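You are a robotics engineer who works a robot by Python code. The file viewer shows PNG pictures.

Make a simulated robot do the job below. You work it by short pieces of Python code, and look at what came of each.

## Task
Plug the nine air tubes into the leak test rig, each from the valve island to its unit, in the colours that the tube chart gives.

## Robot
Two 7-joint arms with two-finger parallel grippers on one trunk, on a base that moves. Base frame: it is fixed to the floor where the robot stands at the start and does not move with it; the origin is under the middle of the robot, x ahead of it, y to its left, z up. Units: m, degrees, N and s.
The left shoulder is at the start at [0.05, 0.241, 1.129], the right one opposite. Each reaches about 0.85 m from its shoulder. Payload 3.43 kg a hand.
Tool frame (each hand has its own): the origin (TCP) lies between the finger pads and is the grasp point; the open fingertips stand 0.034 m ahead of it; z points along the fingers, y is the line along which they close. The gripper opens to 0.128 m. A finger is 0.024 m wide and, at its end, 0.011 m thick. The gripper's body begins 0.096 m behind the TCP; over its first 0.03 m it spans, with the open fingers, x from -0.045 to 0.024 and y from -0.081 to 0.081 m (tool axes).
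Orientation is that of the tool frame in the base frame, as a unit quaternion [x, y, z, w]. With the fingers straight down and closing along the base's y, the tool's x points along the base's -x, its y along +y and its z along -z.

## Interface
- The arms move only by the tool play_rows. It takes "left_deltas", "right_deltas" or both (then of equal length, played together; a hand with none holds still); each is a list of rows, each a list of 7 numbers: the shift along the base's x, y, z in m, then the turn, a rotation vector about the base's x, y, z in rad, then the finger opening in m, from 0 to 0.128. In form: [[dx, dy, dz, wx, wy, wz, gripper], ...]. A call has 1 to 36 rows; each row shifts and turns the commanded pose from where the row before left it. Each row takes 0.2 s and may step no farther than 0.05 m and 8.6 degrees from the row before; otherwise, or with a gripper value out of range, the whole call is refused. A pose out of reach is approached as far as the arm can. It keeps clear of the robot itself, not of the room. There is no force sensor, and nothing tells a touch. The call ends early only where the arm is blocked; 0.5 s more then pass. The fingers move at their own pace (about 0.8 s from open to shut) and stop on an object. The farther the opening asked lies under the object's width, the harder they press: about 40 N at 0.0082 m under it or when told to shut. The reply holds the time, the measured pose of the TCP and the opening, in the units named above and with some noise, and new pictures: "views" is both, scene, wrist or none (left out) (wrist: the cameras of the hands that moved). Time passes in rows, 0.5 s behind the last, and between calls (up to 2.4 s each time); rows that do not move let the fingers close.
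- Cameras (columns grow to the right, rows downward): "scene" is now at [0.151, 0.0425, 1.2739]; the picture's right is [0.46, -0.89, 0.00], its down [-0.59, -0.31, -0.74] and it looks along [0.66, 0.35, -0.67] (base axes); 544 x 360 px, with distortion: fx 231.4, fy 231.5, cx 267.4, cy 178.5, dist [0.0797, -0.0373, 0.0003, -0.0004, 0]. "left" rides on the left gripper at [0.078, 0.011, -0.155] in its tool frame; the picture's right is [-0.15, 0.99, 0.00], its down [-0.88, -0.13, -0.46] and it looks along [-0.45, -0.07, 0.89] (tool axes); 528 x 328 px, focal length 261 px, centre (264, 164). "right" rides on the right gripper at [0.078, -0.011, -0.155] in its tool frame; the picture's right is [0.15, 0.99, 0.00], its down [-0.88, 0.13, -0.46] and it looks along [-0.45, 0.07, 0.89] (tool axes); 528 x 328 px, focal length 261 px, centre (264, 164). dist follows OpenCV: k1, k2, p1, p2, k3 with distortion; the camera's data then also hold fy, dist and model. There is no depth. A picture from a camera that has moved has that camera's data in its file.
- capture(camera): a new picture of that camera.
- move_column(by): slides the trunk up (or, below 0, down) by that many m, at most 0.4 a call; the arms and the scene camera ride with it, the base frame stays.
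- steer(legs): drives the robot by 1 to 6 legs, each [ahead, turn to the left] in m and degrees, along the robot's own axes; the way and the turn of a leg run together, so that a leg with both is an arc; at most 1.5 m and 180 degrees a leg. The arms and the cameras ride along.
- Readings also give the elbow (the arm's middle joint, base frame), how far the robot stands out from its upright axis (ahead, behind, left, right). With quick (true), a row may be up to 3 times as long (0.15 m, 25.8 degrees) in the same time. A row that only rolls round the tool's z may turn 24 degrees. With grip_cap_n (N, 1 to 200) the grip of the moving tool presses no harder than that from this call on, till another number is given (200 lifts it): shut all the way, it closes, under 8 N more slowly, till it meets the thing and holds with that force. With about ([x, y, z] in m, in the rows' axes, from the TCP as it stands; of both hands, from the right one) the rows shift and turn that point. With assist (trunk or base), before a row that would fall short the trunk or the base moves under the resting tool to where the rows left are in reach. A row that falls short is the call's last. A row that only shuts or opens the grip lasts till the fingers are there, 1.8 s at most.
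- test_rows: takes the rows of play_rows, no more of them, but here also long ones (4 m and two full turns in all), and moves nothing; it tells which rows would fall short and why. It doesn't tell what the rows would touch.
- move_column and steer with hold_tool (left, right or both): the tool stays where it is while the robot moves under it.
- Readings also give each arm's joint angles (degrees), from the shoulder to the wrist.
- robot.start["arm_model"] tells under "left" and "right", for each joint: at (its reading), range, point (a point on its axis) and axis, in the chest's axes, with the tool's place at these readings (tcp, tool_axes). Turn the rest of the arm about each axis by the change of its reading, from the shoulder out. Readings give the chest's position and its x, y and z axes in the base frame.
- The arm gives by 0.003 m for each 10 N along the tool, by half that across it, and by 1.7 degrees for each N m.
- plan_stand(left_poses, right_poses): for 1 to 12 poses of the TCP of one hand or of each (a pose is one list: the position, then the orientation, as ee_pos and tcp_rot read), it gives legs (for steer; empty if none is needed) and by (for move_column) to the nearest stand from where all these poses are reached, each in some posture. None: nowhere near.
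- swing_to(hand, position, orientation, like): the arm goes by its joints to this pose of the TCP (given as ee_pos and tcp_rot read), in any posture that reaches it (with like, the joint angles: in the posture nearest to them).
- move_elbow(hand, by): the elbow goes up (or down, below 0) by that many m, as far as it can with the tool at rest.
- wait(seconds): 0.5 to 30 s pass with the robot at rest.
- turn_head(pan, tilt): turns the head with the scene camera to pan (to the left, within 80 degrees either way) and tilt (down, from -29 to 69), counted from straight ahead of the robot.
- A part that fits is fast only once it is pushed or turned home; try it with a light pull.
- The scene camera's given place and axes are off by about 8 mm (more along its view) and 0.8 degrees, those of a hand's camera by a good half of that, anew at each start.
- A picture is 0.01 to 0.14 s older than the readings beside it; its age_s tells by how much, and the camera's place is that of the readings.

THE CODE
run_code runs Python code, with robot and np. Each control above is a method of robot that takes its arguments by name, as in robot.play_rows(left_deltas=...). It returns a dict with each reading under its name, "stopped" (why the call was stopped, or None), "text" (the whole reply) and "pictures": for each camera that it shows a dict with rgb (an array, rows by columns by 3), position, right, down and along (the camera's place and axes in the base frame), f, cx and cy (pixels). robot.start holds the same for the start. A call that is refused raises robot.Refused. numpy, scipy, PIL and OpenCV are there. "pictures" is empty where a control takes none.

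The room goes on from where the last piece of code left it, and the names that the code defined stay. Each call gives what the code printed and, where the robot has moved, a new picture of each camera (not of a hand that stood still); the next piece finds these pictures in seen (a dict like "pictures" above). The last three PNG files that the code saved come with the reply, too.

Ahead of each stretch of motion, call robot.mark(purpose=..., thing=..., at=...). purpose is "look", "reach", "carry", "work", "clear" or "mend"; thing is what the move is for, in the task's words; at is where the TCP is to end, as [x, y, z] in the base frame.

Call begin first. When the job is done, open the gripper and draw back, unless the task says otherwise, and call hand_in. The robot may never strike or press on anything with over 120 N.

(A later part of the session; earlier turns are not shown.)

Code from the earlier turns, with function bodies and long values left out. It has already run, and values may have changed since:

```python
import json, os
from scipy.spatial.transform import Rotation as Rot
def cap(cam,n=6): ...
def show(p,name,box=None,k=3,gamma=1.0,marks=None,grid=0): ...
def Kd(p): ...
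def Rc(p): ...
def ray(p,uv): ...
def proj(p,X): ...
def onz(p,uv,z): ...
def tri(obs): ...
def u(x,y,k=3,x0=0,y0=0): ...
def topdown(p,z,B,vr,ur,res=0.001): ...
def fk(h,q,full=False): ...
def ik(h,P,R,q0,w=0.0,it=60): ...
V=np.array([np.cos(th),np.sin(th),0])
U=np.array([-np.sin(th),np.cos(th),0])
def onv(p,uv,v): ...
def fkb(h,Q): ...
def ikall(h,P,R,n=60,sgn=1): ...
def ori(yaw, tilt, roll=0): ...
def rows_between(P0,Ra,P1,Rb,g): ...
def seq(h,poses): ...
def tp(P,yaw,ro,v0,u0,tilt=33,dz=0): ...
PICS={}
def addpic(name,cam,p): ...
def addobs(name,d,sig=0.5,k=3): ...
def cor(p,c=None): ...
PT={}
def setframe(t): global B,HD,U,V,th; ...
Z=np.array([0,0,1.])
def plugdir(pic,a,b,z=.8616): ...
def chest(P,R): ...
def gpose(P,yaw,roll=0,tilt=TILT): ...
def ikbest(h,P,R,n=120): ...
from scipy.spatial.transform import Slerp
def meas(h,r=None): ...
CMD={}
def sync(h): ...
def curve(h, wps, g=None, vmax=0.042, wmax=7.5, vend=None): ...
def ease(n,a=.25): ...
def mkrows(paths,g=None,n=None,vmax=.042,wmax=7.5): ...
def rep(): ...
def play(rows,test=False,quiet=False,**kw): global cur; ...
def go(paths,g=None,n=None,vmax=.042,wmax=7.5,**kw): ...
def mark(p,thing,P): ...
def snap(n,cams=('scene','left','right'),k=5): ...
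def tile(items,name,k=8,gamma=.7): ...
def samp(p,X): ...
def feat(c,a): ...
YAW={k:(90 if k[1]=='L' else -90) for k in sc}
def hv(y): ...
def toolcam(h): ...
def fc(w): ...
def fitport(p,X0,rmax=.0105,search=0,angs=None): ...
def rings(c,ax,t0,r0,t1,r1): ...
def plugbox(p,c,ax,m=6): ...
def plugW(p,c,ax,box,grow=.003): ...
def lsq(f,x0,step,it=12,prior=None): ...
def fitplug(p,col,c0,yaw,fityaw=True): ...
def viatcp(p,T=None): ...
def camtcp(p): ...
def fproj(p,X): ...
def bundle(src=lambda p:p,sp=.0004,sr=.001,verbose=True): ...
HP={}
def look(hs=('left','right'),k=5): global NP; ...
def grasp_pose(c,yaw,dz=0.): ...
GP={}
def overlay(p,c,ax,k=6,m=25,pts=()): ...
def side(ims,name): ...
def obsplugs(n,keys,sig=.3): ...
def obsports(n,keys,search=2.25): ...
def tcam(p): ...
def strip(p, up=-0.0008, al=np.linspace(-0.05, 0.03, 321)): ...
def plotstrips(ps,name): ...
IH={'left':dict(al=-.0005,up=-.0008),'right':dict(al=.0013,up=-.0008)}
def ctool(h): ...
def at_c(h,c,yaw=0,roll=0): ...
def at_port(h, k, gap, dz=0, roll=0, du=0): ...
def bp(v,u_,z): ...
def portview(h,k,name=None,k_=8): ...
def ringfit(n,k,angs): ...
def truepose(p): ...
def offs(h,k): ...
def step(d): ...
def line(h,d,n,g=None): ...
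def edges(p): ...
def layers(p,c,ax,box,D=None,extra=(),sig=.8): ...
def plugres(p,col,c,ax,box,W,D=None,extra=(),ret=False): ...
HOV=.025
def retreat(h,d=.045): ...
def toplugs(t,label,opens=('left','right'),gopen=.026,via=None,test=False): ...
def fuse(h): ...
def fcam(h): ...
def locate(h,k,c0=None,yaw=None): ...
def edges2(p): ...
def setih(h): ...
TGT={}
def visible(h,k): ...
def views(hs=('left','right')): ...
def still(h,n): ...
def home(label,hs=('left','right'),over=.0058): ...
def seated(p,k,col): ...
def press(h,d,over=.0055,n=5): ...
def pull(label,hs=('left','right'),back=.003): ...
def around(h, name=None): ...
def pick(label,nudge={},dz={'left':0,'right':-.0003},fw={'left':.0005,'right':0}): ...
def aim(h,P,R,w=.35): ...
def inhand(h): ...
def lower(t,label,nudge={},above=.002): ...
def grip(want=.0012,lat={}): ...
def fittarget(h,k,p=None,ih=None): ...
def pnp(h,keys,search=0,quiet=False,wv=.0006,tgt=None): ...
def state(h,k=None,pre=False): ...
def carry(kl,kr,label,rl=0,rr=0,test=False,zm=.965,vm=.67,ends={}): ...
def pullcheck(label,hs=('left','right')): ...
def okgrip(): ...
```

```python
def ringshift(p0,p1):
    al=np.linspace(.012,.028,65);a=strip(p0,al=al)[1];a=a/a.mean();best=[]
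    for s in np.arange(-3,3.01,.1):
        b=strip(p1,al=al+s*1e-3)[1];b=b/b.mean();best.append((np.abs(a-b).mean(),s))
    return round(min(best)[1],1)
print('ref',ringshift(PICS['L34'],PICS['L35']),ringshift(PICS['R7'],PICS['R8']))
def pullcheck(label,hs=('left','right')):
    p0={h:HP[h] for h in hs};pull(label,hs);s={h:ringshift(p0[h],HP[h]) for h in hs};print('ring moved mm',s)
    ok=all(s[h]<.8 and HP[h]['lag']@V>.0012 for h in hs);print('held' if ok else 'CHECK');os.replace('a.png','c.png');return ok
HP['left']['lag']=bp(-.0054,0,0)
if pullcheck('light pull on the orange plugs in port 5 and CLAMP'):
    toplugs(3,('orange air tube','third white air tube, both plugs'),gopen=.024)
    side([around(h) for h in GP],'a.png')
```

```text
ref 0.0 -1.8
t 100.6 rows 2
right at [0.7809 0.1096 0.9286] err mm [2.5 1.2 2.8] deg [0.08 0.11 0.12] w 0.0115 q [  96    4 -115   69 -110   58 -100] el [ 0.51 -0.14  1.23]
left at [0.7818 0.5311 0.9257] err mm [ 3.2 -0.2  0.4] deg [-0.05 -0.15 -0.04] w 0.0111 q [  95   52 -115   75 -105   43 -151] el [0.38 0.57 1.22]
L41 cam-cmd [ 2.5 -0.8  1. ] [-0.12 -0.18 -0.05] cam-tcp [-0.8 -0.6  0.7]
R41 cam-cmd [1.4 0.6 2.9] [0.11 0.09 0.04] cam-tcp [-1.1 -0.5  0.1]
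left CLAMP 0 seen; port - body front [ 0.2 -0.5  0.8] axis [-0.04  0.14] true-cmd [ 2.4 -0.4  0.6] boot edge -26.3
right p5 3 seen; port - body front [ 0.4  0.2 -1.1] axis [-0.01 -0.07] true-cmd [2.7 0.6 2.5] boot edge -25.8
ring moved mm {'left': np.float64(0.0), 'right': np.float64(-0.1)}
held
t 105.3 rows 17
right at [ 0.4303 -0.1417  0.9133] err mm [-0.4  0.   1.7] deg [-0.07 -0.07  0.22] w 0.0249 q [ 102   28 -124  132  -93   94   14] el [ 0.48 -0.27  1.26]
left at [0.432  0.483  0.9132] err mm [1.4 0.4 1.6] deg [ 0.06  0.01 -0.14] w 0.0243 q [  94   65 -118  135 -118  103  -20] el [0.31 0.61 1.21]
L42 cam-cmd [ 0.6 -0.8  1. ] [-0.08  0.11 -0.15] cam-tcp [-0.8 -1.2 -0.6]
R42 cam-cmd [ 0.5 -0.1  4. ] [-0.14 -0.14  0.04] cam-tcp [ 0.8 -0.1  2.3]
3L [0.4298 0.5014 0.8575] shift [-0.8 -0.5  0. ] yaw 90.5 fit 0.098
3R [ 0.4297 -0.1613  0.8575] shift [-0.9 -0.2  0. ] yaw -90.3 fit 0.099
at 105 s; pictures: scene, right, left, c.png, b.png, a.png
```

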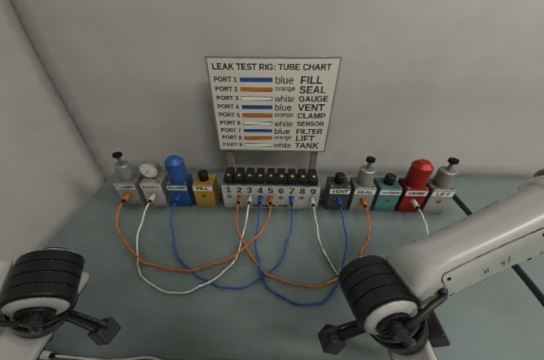

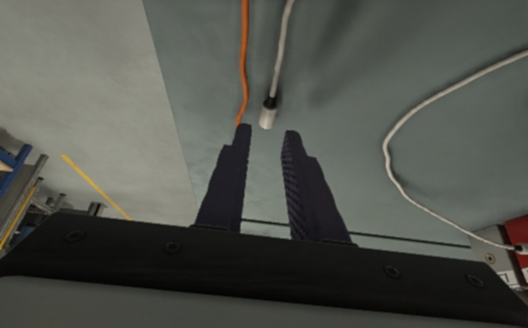

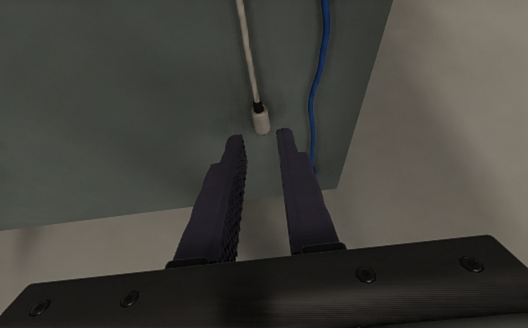

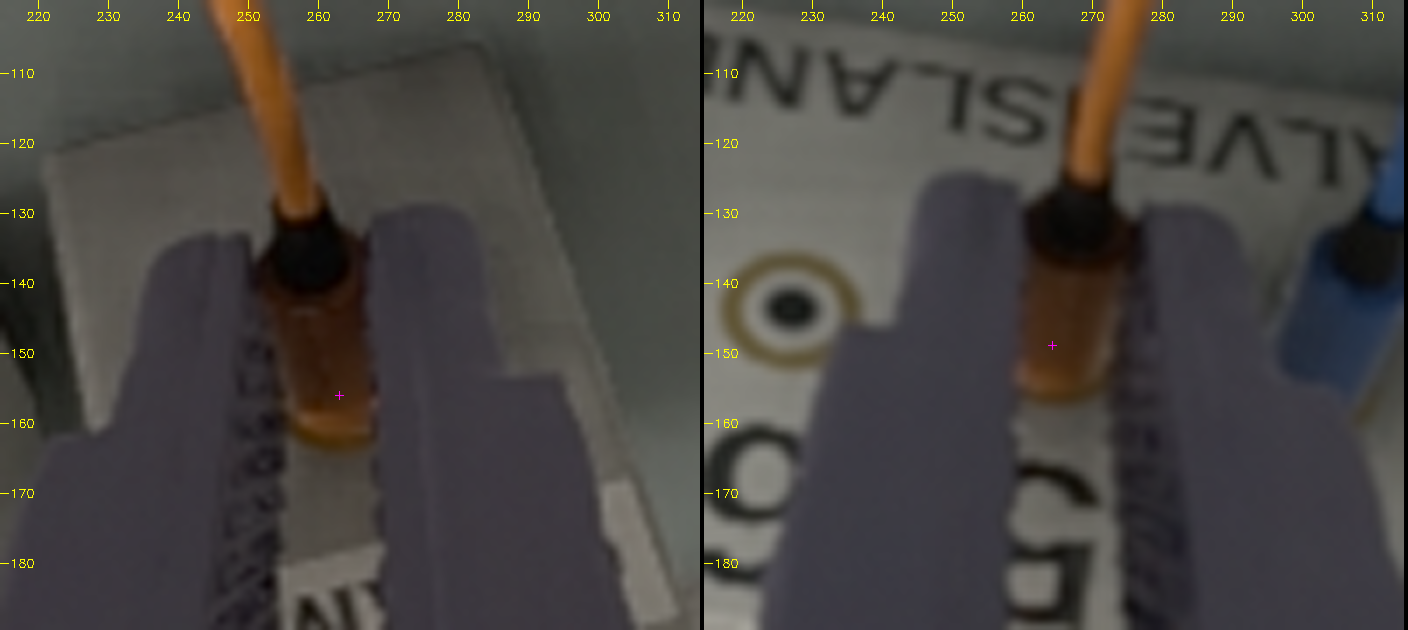

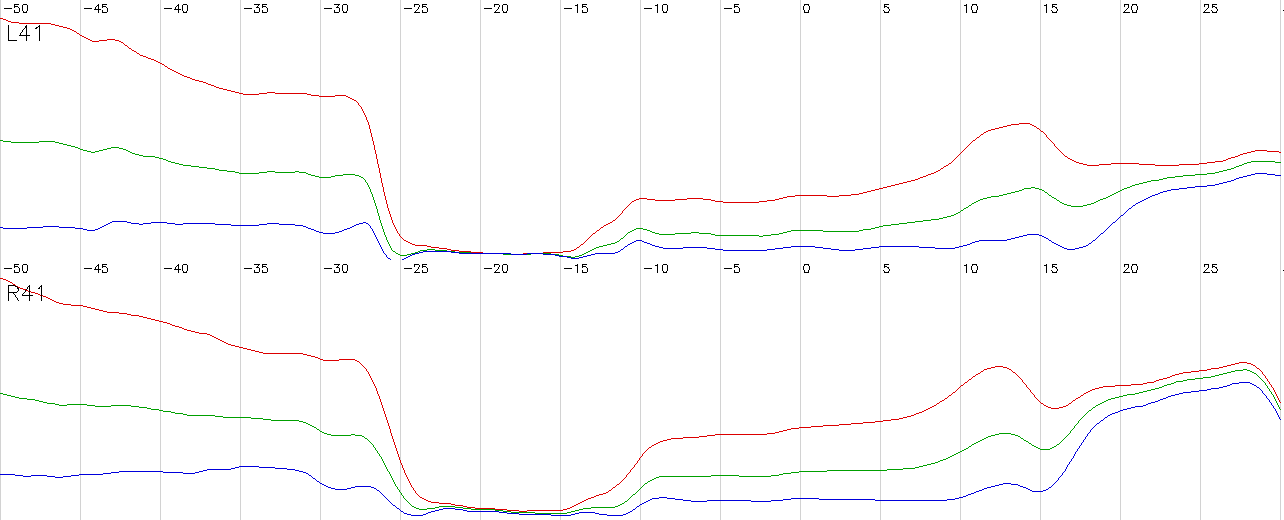

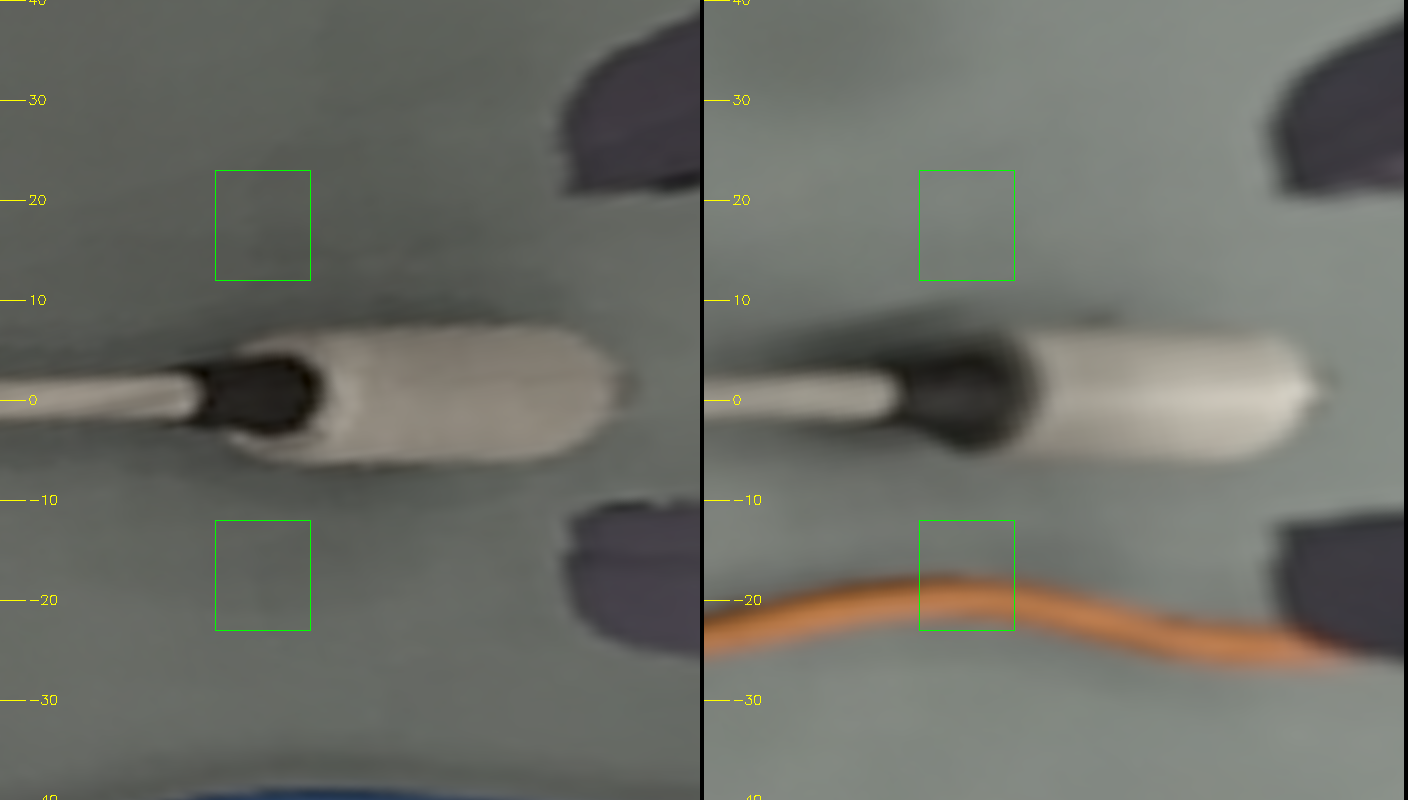

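```python
lower(3,'third white air tube, both plugs',nudge={'right':.0065})
if okgrip(): grip(want=.0002,lat={'right':0})
```

```text
t 106.8 rows 5
right at [ 0.4362 -0.1417  0.8871] err mm [-0.9  0.9  0.2] deg [-0.12  0.01 -0.14] w 0.0249 q [  98   28 -126  129  -97   92   14] el [ 0.49 -0.26  1.24]
left at [0.4296 0.48   0.8887] err mm [ 0.1 -1.9  0.9] deg [-0.11  0.07 -0.2 ] w 0.0243 q [  90   63 -119  133 -121  100  -18] el [0.32 0.61 1.2 ]
L43 cam-cmd [ 0.  -1.   0.2] [-0.16  0.05 -0.13] cam-tcp [-0.   0.9 -0.7]
R43 cam-cmd [-1.1  1.2  2.2] [-0.07  0.   -0.05] cam-tcp [-0.2  0.3  2.1]
3L [0.4292 0.5011 0.8575] shift [-0.5 -0.3  0. ] yaw 91.0 fit 0.215
   in hand al,y,up [ 2.   0.2 -2.2]
3R [ 0.4302 -0.1619  0.8575] shift [-2.  -0.6  0. ] yaw -90.5 fit 0.179
   in hand al,y,up [ 1.6 -5.9 -2. ]
left last step [-0.1  1.8 -1.7]
right last step [-0.  -1.4 -1.5]
t 107.7 rows 2
right at [ 0.4367 -0.1426  0.8864] err mm [-0.3  1.4  0.9] deg [-0.12  0.01 -0.14] w 0.0114 q [  98   28 -127  129  -97   92   14] el [ 0.49 -0.27  1.24]
left at [0.4302 0.4827 0.8868] err mm [ 0.8 -1.   0.7] deg [-0.09  0.05 -0.11] w 0.0114 q [  90   64 -120  132 -121  100  -19] el [0.32 0.61 1.2 ]
L44 cam-cmd [0.5 0.2 0.8] [-0.13  0.11 -0.22] cam-tcp [-0.3  1.2  0.1]
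R44 cam-cmd [-1.   1.7  2.1] [-0.02 -0.03 -0.01] cam-tcp [-0.7  0.3  1.1]
left boot edge -26.3 al 1.7 w 0.0114
   up -0.8
right boot edge -26.3 al 1.8 w 0.0114
   up -0.8
at 108 s; pictures: scene, right, left, a.png, b.png
```

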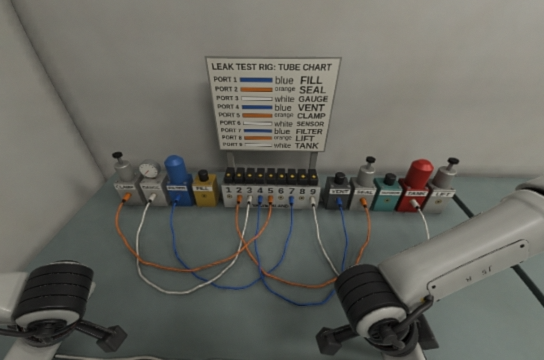

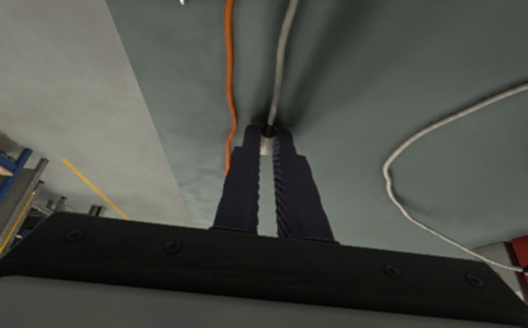

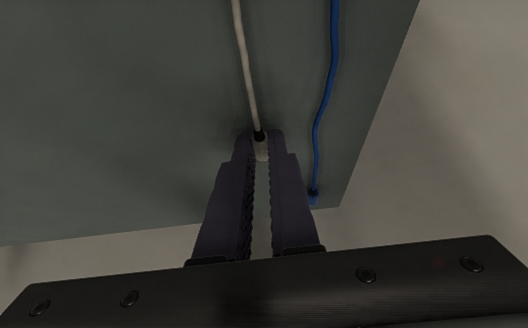

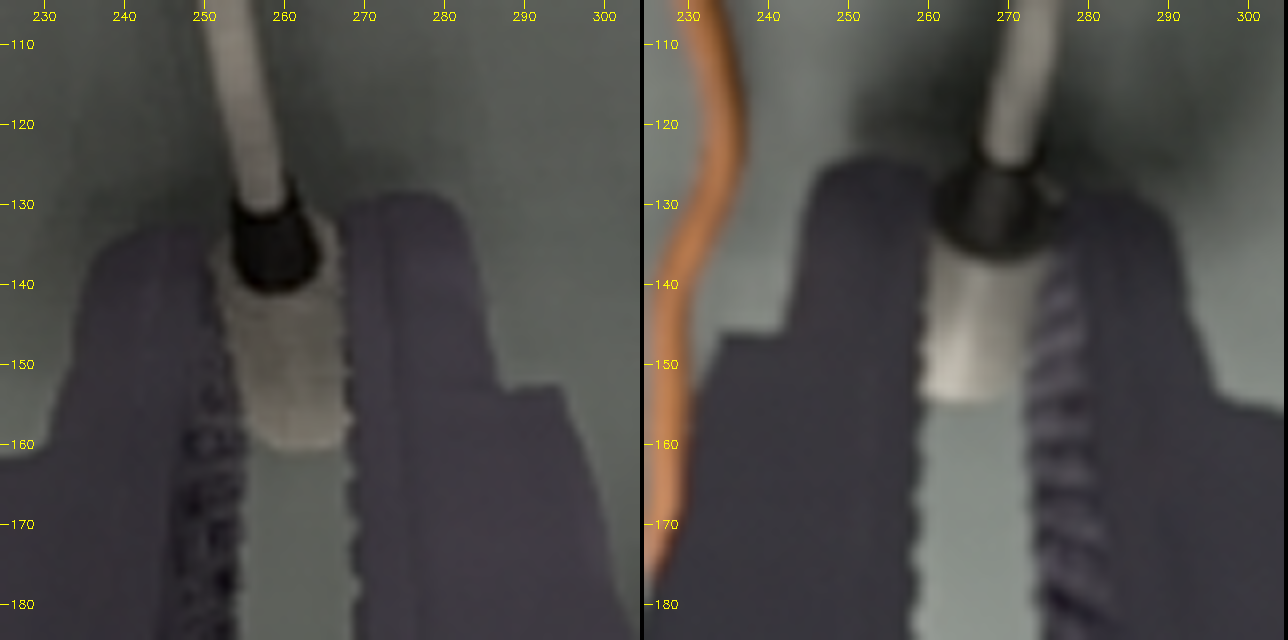

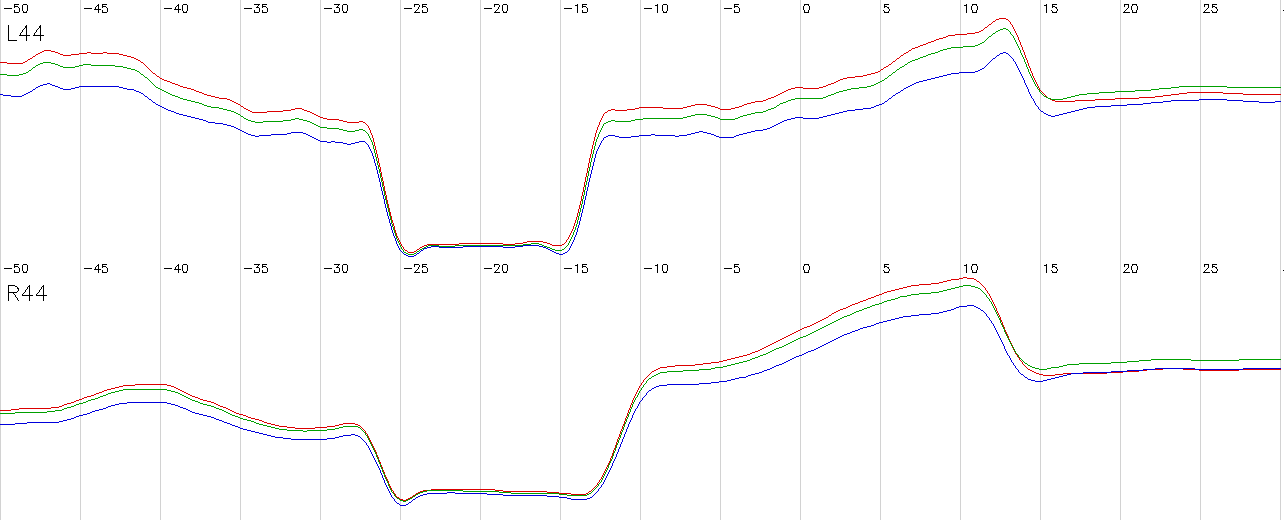

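```python
IH['left']=dict(al=.0013,up=-.0007);IH['right']=dict(al=.0013,up=-.0009)
carry('p6','SENSOR','white air tube to port 6 and SENSOR',vm=.66,zm=.97)
```

```text
hand spacing [0.63 0.62 0.62 0.61 0.6  0.58 0.56 0.54 0.51 0.49 0.47 0.44 0.41 0.37 0.35 0.32 0.31 0.31 0.31 0.31]
t 112.2 rows 20
right at [ 0.7667 -0.2293  0.9291] err mm [0.5 1.9 2.1] deg [-0.07 -0.34 -0.02] w 0.0114 q [ 102   54 -122   92 -112   43 -126] el [ 0.4  -0.38  1.24]
left at [0.7666 0.0746 0.9272] err mm [ 0.5 -3.6  0.4] deg [ 0.15 -0.38  0.04] w 0.011 q [  90    0 -106   66 -117   63 -104] el [0.49 0.33 1.2 ]
L45 cam-cmd [ 0.7 -2.7  0.6] [ 0.07 -0.35 -0.14] cam-tcp [0.2 0.8 0.2]
R45 cam-cmd [-0.3  1.7  2.3] [-0.01 -0.16  0.13] cam-tcp [-0.9 -0.1  0.2]
  target ring off by [-0.28  0.01] fit 0.23
left p6 3 seen; port - body front [13.8  3.   0.3] axis [-0.09  0.31] true-cmd [ 2.  -3.   0.1] boot edge -26.0
  target ring off by [0.86 0.2 ] fit 0.24
right SENSOR 2 seen; port - body front [15.6 -1.3 -0.6] axis [0.06 0.2 ] true-cmd [0.3 1.2 1. ] boot edge -26.0
at 112 s; pictures: scene, right, left, a.png, b.png
```

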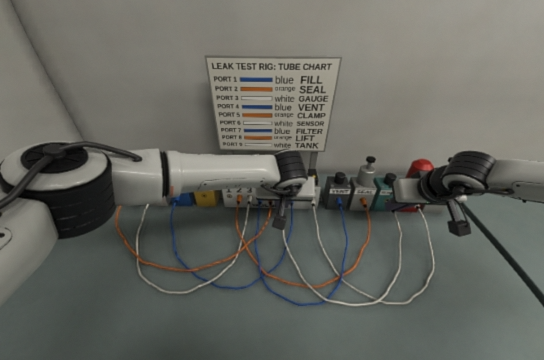

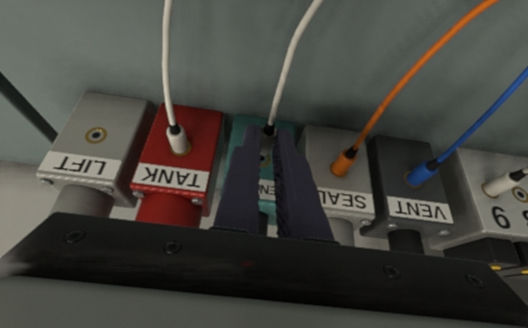

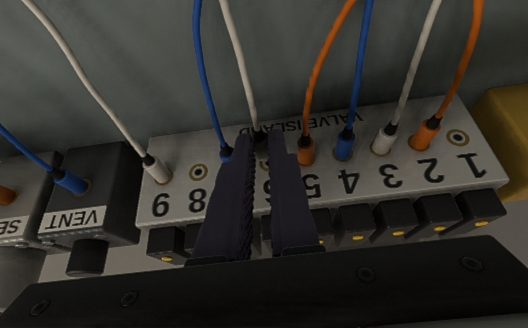

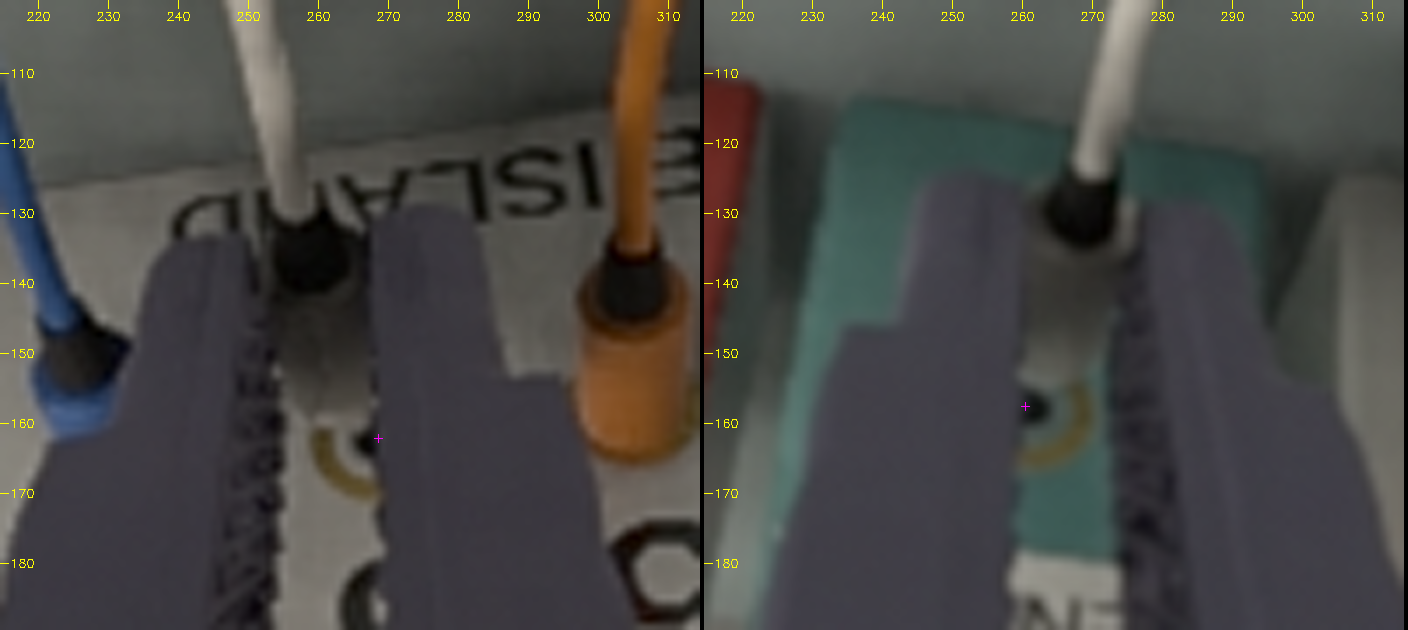

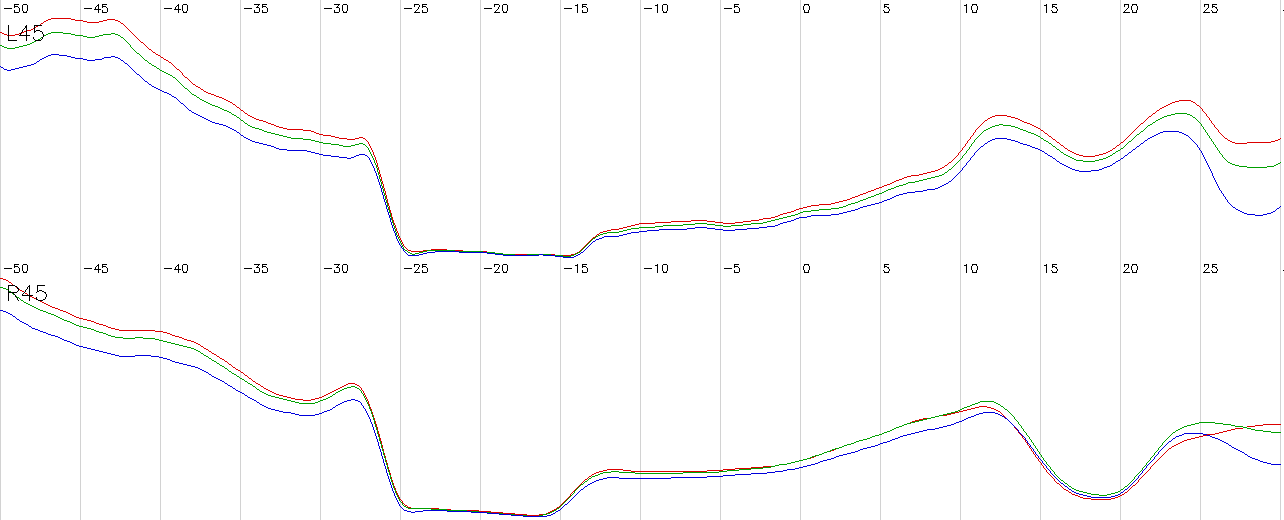

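```python
mark('work','white air tube into port 6 and SENSOR',CMD['right'][0]+HP['right']['d'])
play({'left':line('left',bp(.0025,.0025,.0002),1),'right':line('right',bp(.003,-.001,-.0007),1)});look()
for h in TGT: state(h,pre=True)
views()
```

```text
t 112.8 rows 1
right at [ 0.7691 -0.2312  0.9269] err mm [0.  1.  0.6] deg [-0.07 -0.34 -0.02] w 0.0114 q [ 102   54 -122   91 -112   43 -127] el [ 0.41 -0.38  1.24]
left at [0.7702 0.0783 0.9262] err mm [ 1.7 -2.4 -0.8] deg [ 0.12 -0.37  0.15] w 0.011 q [  89    0 -106   65 -117   62 -105] el [0.49 0.32 1.2 ]
L46 cam-cmd [ 3.4 -2.6  0. ] [ 0.13 -0.29  0.09] cam-tcp [ 1.8 -0.3  0.8]
R46 cam-cmd [-0.2  1.   4.1] [-0.13 -0.16  0.08] cam-tcp [-0.2 -0.   3.5]
  target ring off by [-0.11  0.15] fit 0.3
left p6 3 seen; port - body front [9.8 0.5 0. ] axis [0.06 0.29] true-cmd [ 3.5 -3.   0.2] boot edge -26.3
  target ring off by [ 0.17 -0.03] fit 0.29
right SENSOR 2 seen; port - body front [12.8 -0.1 -0.4] axis [0.03 0.21] true-cmd [0.1 1.1 1.6] boot edge -26.3
at 113 s; pictures: scene, left, a.png, b.png
```

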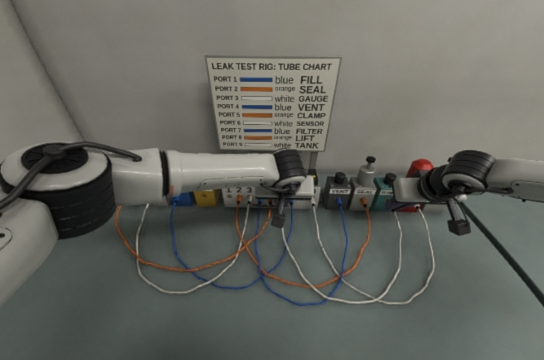

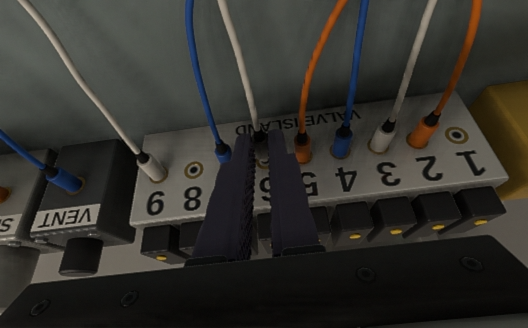

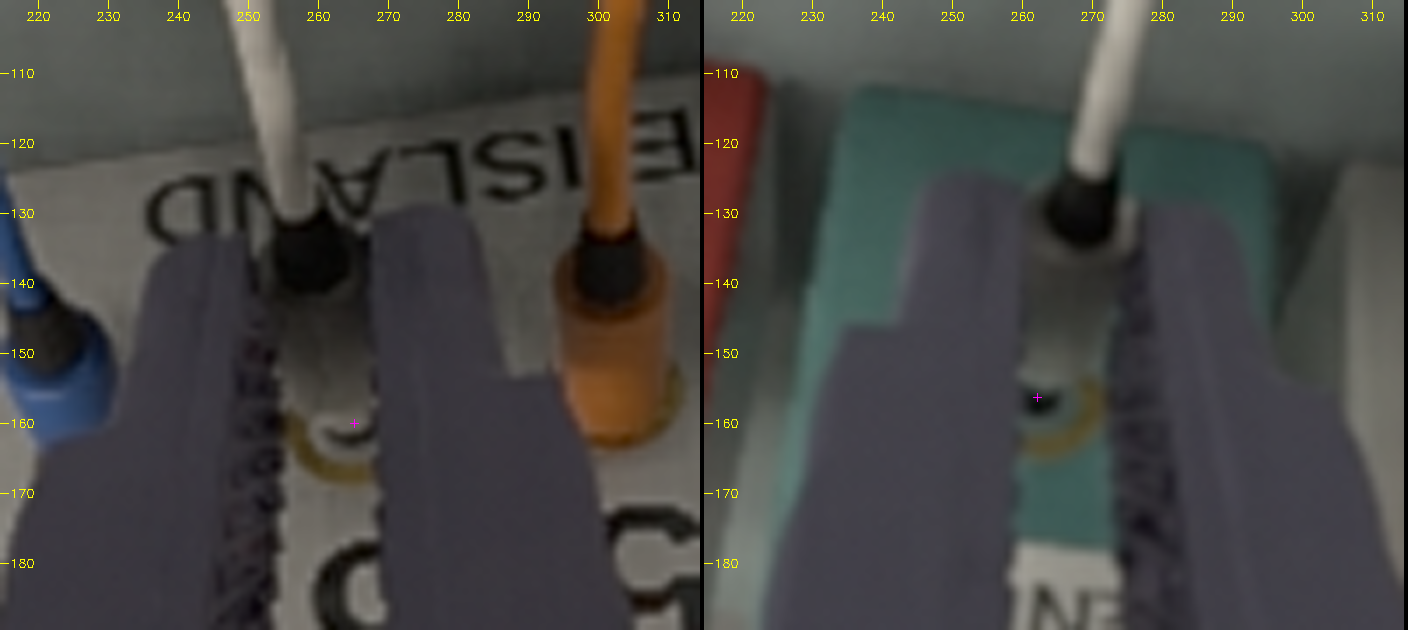

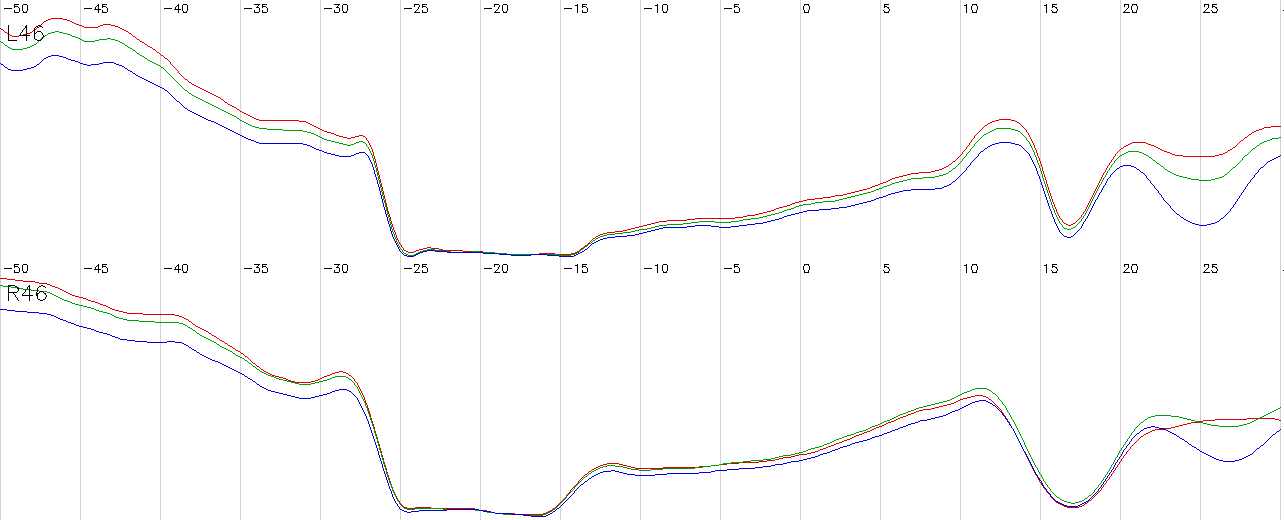

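```python
HP['left']['lag']=bp(.0026,0,0)
home('white air tube into port 6 and SENSOR')
```

```text
t 114.4 rows 6
right at [ 0.7826 -0.2303  0.928 ] err mm [-5.2  1.9  1.8] deg [-0.01  0.49  0.2 ] w 0.0114 q [ 101   52 -122   87 -107   43 -131] el [ 0.42 -0.37  1.24]
left at [0.7827 0.0796 0.9284] err mm [-4.1 -1.6  0.2] deg [-0.25  0.78 -0.48] w 0.011 q [  89   -2 -105   60 -114   62 -110] el [0.49 0.32 1.2 ]
L47 cam-cmd [-5.3 -2.1  0.9] [-0.19  1.02 -0.49] cam-tcp [-1.2 -0.5  0.7]
R47 cam-cmd [-6.6  1.1  2.1] [-0.04  0.53  0.31] cam-tcp [-1.4 -0.8  0.3]
left p6 2 seen; port - body front [-0.2 -0.  -0.2] axis [-0.45 -0.76] true-cmd [-4.1 -2.6 -0.2] boot edge -26.3
right SENSOR 1 seen; port - body front [ 0.  -0.   0.6] axis [ 0.19 -0.44] true-cmd [-5.5  1.   1. ] boot edge -27.5
at 114 s; pictures: scene, right, left, a.png, b.png
```

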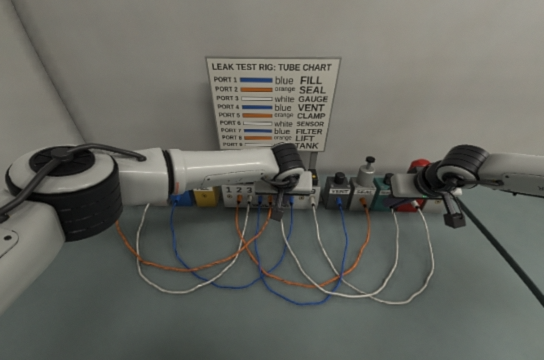

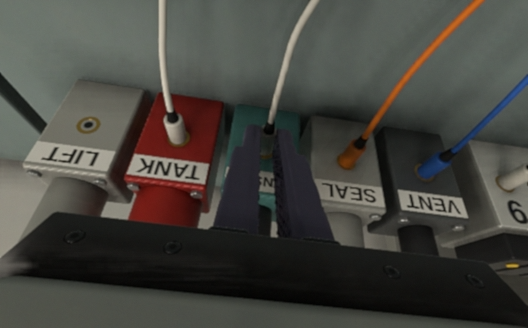

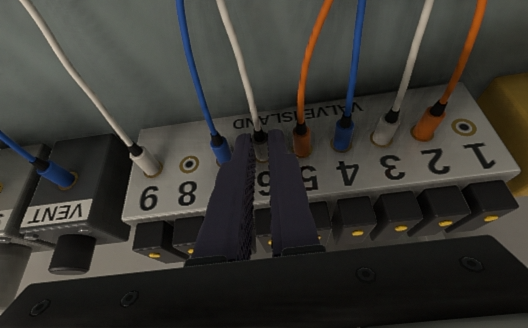

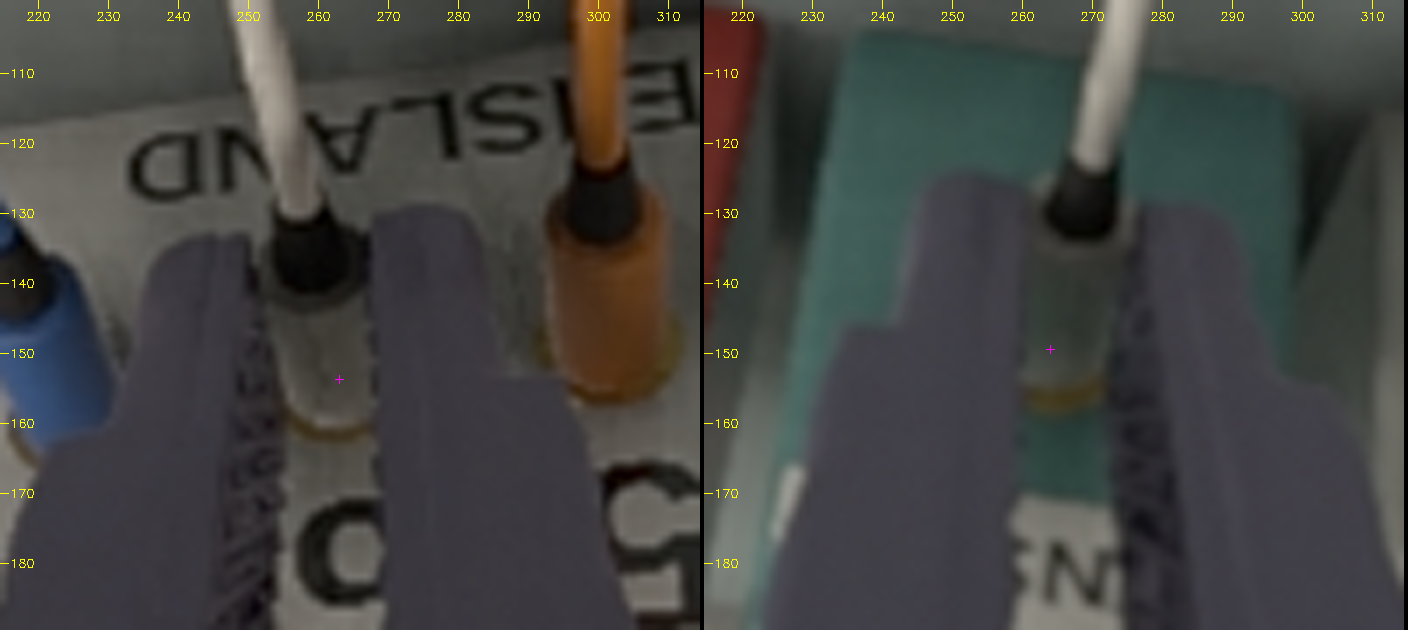

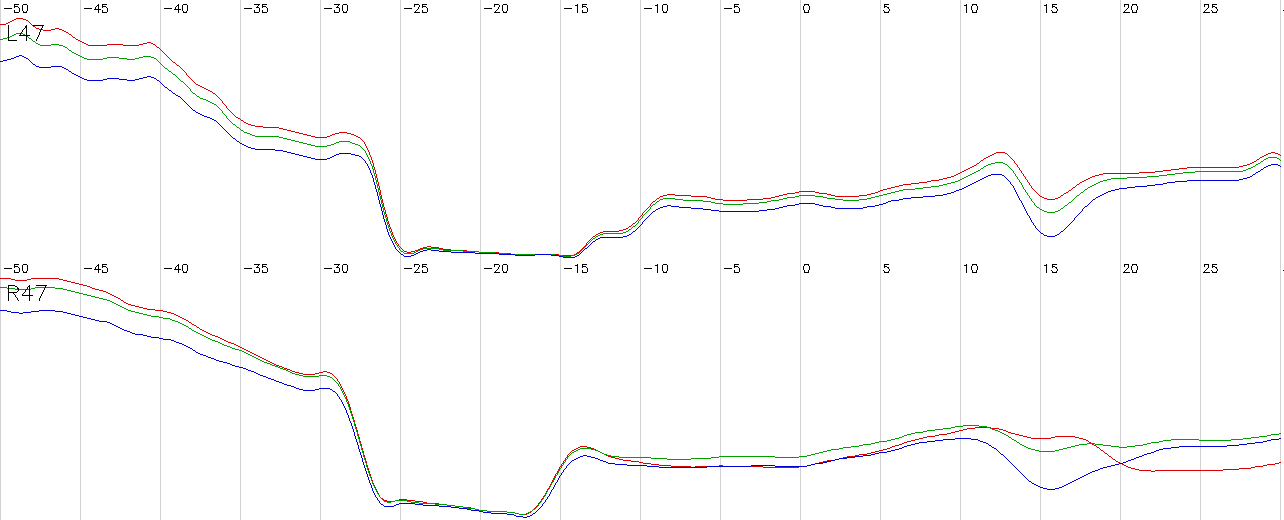

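```python
HP['left']['lag']=bp(-.0056,0,0)
if pullcheck('light pull on the white plugs in port 6 and SENSOR'):
    toplugs(2,None,test=True)
for h,k in(('left','2L'),('right','2R'),('left','1L'),('right','1R')):
    for dz in(0,.06):
        P,R=grasp_pose(PT[k],YAW[k],dz);print(k,dz,*ikbest(h,*chest(P,R),n=300))
```

```text
t 115.0 rows 2
right at [ 0.7823 -0.2302  0.9276] err mm [3.  2.  1.7] deg [ 0.01 -0.36  0.12] w 0.0114 q [ 101   52 -122   88 -110   42 -128] el [ 0.41 -0.38  1.24]
left at [0.7816 0.0795 0.9273] err mm [ 3.4 -1.7  0.3] deg [-0.28 -0.17 -0.46] w 0.011 q [  89   -1 -106   63 -116   61 -108] el [0.49 0.32 1.2 ]
L48 cam-cmd [ 3.5 -1.6  0.8] [-0.37  0.03 -0.56] cam-tcp [0.  0.1 0.5]
R48 cam-cmd [2.1 1.  2.1] [-0.03 -0.34  0.22] cam-tcp [-1.  -1.1  0.4]
left p6 2 seen; port - body front [-0.3  0.  -0.1] axis [-0.5   0.07] true-cmd [ 4.1 -2.6  0.5] boot edge -26.3
right SENSOR 1 seen; port - body front [ 0.3 -0.5  0. ] axis [0.15 0.29] true-cmd [2.3 1.5 1.5] boot edge -27.3
ring moved mm {'left': np.float64(0.1), 'right': np.float64(-0.1)}
held
right hand would fall short: row 13 (row 13: joint 4 at its end (1 is at the shoulder); short by 0.011 m and 2.0 degrees; another posture of the arm reaches the last pose; with assist the robot looks for a place from which the rows are in reach)
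2L 0 21.67057081011933 [  96.0147    9.4044 -120.9842  122.3294  -90.1523   92.6678   19.0018] [0.358  0.2749 0.0221] 4
2L 0.06 17.77779165727563 [ 102.8773   12.2054 -113.9411  126.2222  -81.7033   97.0026   17.5905] [0.351  0.2888 0.0604] 4
2R 0 5.960769436666823 [ -26.6093   74.1322    1.7427  138.0392 -141.2531  108.6004  -44.4933] [ 0.0301 -0.5396 -0.0843] 4
2R 0.06 1.239004036048101 [ -50.8233   82.8659   35.7365  142.761  -126.3149  109.9134  -41.5872] [ 0.0393 -0.5503 -0.0297] 4
1L 0 10.632340949641787 [ -33.9311   71.4775   12.8397  133.3677 -144.0756  103.4408  -57.6488] [ 0.0135  0.5364 -0.0892] 4
1L 0.06 6.216163420439273 [ -43.916    75.7125   33.3454  137.7838 -132.9954  108.722   -58.437 ] [ 0.0163  0.5442 -0.0591] 4
1R 0 23.63750229079622 [  97.174     0.6917 -120.6902  120.3625  -82.6082   88.7635   28.1492] [ 0.3591 -0.2278  0.0287] 4
1R 0.06 19.822327025352294 [ 115.1838   -1.9477 -120.3433  124.1777  -67.7903   81.       22.8812] [ 0.3342 -0.2134  0.1225] 4
at 115 s; pictures: scene, c.png, b.png
```

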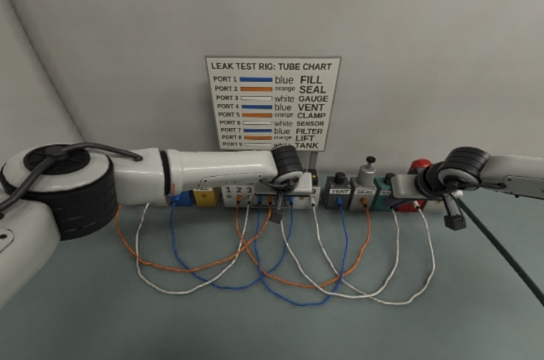

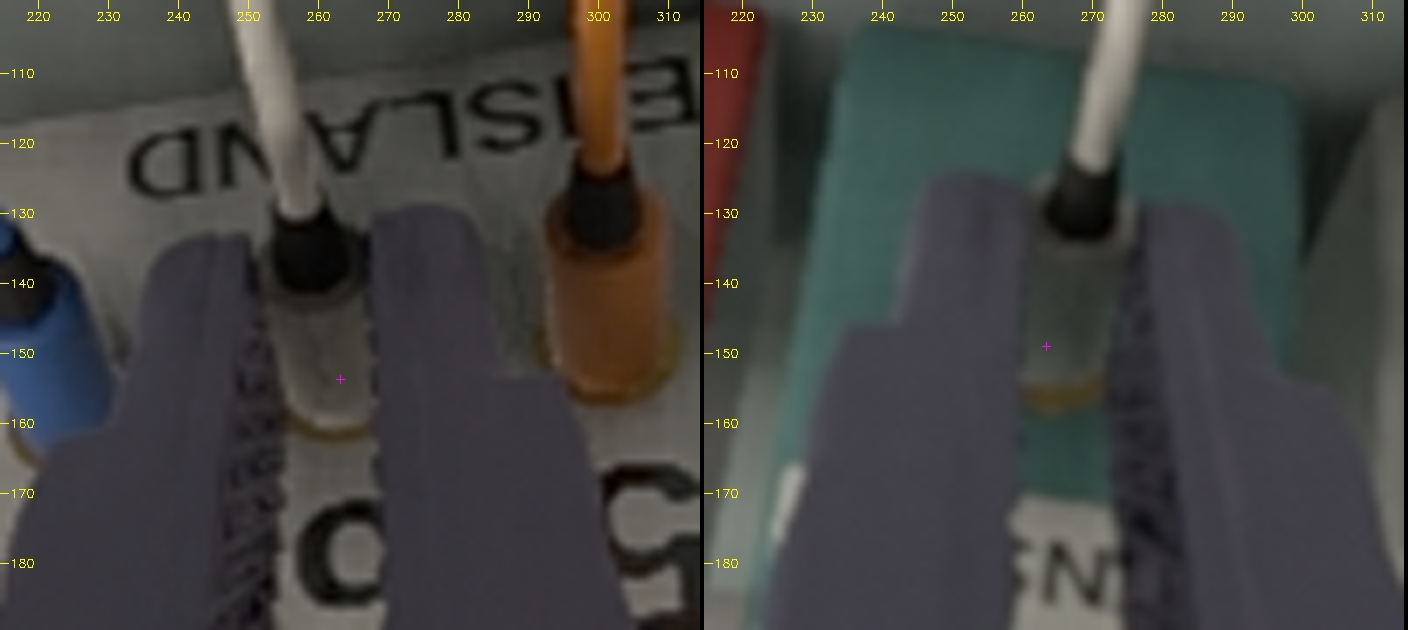

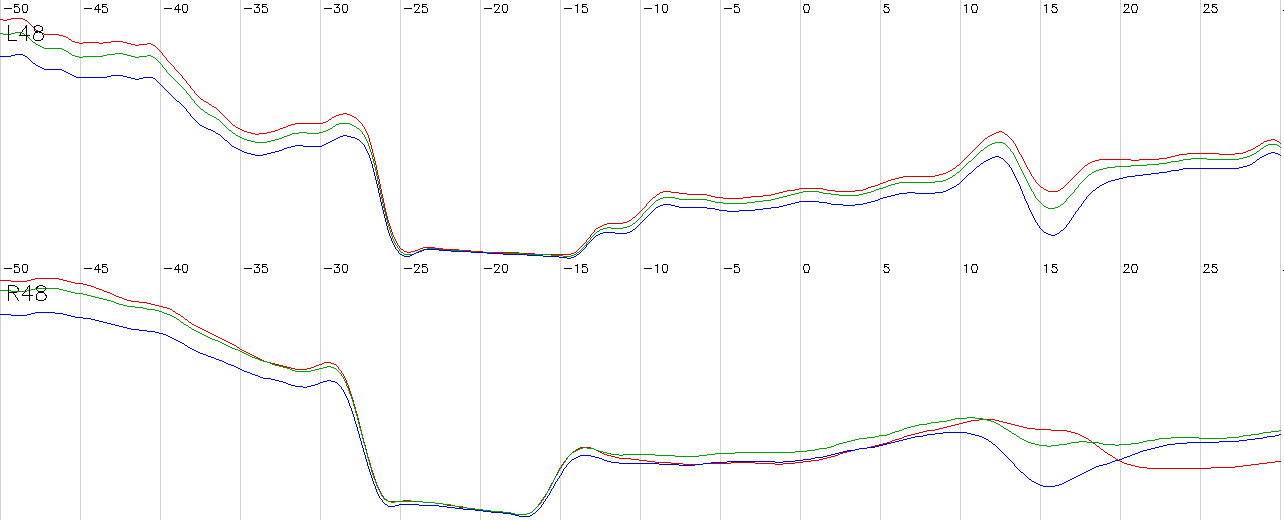

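```python
def hoverpath(h,k,off=None,zm=.985):
    P,R=grasp_pose(PT[k],YAW[k]);a=retreat(h);Rm=Slerp([0,1],Rot.from_matrix([a[1],R]))(.5).as_matrix();Pm=(a[0]+P)/2;Pm[2]=zm
    return [a,(Pm,Rm),(P+(HOV+.035)*Z if off is None else P+off,R),(P+HOV*Z,R)]
def longrows(h,wps,n=None):
    P,R=CMD[h];o=[]
    for P1,R1 in wps: o.append(np.r_[P1-P,Rot.from_matrix(R1@R.T).as_rotvec(),.02]);P,R=P1,R1
    return o
def carrypath(h,c,y,k,ro,vm=.66,zm=.965,lift=None):
    s=1 if h=='left' else -1;um=.55*(c@U)+.45*(PT[k]@U)
    return [at_c(h,c+(.04*Z-s*.004*U+.004*V if lift is None else lift-s*.004*U),y-s),at_c(h,bp(vm,um,zm),s*48,ro*.3),at_port(h,k,.036,.022,ro),at_port(h,k,.016,-.0006,ro)]
pl=hoverpath('left','2L')+[grasp_pose(PT['2L'],90)]+carrypath('left',PT['2L'],90,'p8',-5,lift=.035*Z+.02*V)+[at_port('left','p8',-.009,0,-5)]
pr=hoverpath('right','2R',bp(.035,0,.04))+[grasp_pose(PT['2R'],-90)]+carrypath('right',PT['2R'],-90,'LIFT',-12,lift=.03*Z+.025*V)+[at_port('right','LIFT',-.009,0,-12)]
print(play({'left':longrows('left',pl),'right':longrows('right',pr)},test=True))
pl=hoverpath('left','1L',bp(.035,0,.04))+[grasp_pose(PT['1L'],90)]+carrypath('left',PT['1L'],90,'GAUGE',0,lift=.03*Z+.025*V)
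pr=hoverpath('right','1R')+[grasp_pose(PT['1R'],-90)]+carrypath('right',PT['1R'],-90,'p1',10,lift=.03*Z+.025*V)
print(play({'left':longrows('left',pl),'right':longrows('right',pr)},test=True))
```

```text
every row is in reach
every row is in reach
at 115 s; pictures: scene
```

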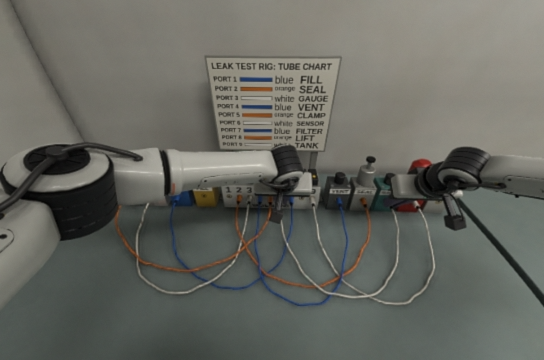

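```python
def toplugs(t,label,gopen=.024,off={},hs=('left','right')):
    ps={h:hoverpath(h,f'{t}{h[0].upper()}',off.get(h)) for h in hs}
    rows=mkrows(ps,{h:(lambda i,n:.019 if i<3 else gopen) for h in ps});tx=play(rows,test=True)
    if 'every row' not in tx: print(tx);return
    mark('clear',label[0],ps['right'][0][0]);play({h:[np.r_[np.zeros(6),.019]] for h in rows},quiet=True)
    mark('reach',label[1],ps['right'][-1][0]);play(rows);look()
    for h in hs: locate(h,f'{t}{h[0].upper()}')
    side([around(h) for h in GP],'a.png')
toplugs(2,('white air tube','third orange air tube, both plugs'),off={'right':bp(.035,0,.04)})
```

```text
t 119.9 rows 17
right at [ 0.4058 -0.3683  0.9133] err mm [-1.  -0.7  1.7] deg [-0.17 -0.18  0.08] w 0.0242 q [ 103   92 -129  141 -130  102  -35] el [ 0.22 -0.46  1.2 ]
left at [0.4107 0.2574 0.9115] err mm [ 3.6  0.  -0.1] deg [ 0.06 -0.04  0.02] w 0.0243 q [ 100   10 -119  124  -86   93   18] el [0.48 0.38 1.25]
L49 cam-cmd [ 2.7 -0.8 -0.4] [ 0.02 -0.01 -0.02] cam-tcp [-0.9 -0.8 -0.4]
R49 cam-cmd [-1.   0.7  2.2] [-0.14 -0.17  0.14] cam-tcp [-0.1  1.4  0.5]
2L [0.4066 0.277  0.8575] shift [-0.5  0.3  0. ] yaw 90.0 fit 0.03
2R [ 0.4064 -0.3871  0.8575] shift [-0.4 -0.2  0. ] yaw -90.2 fit 0.03
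at 120 s; pictures: scene, right, left, a.png
```

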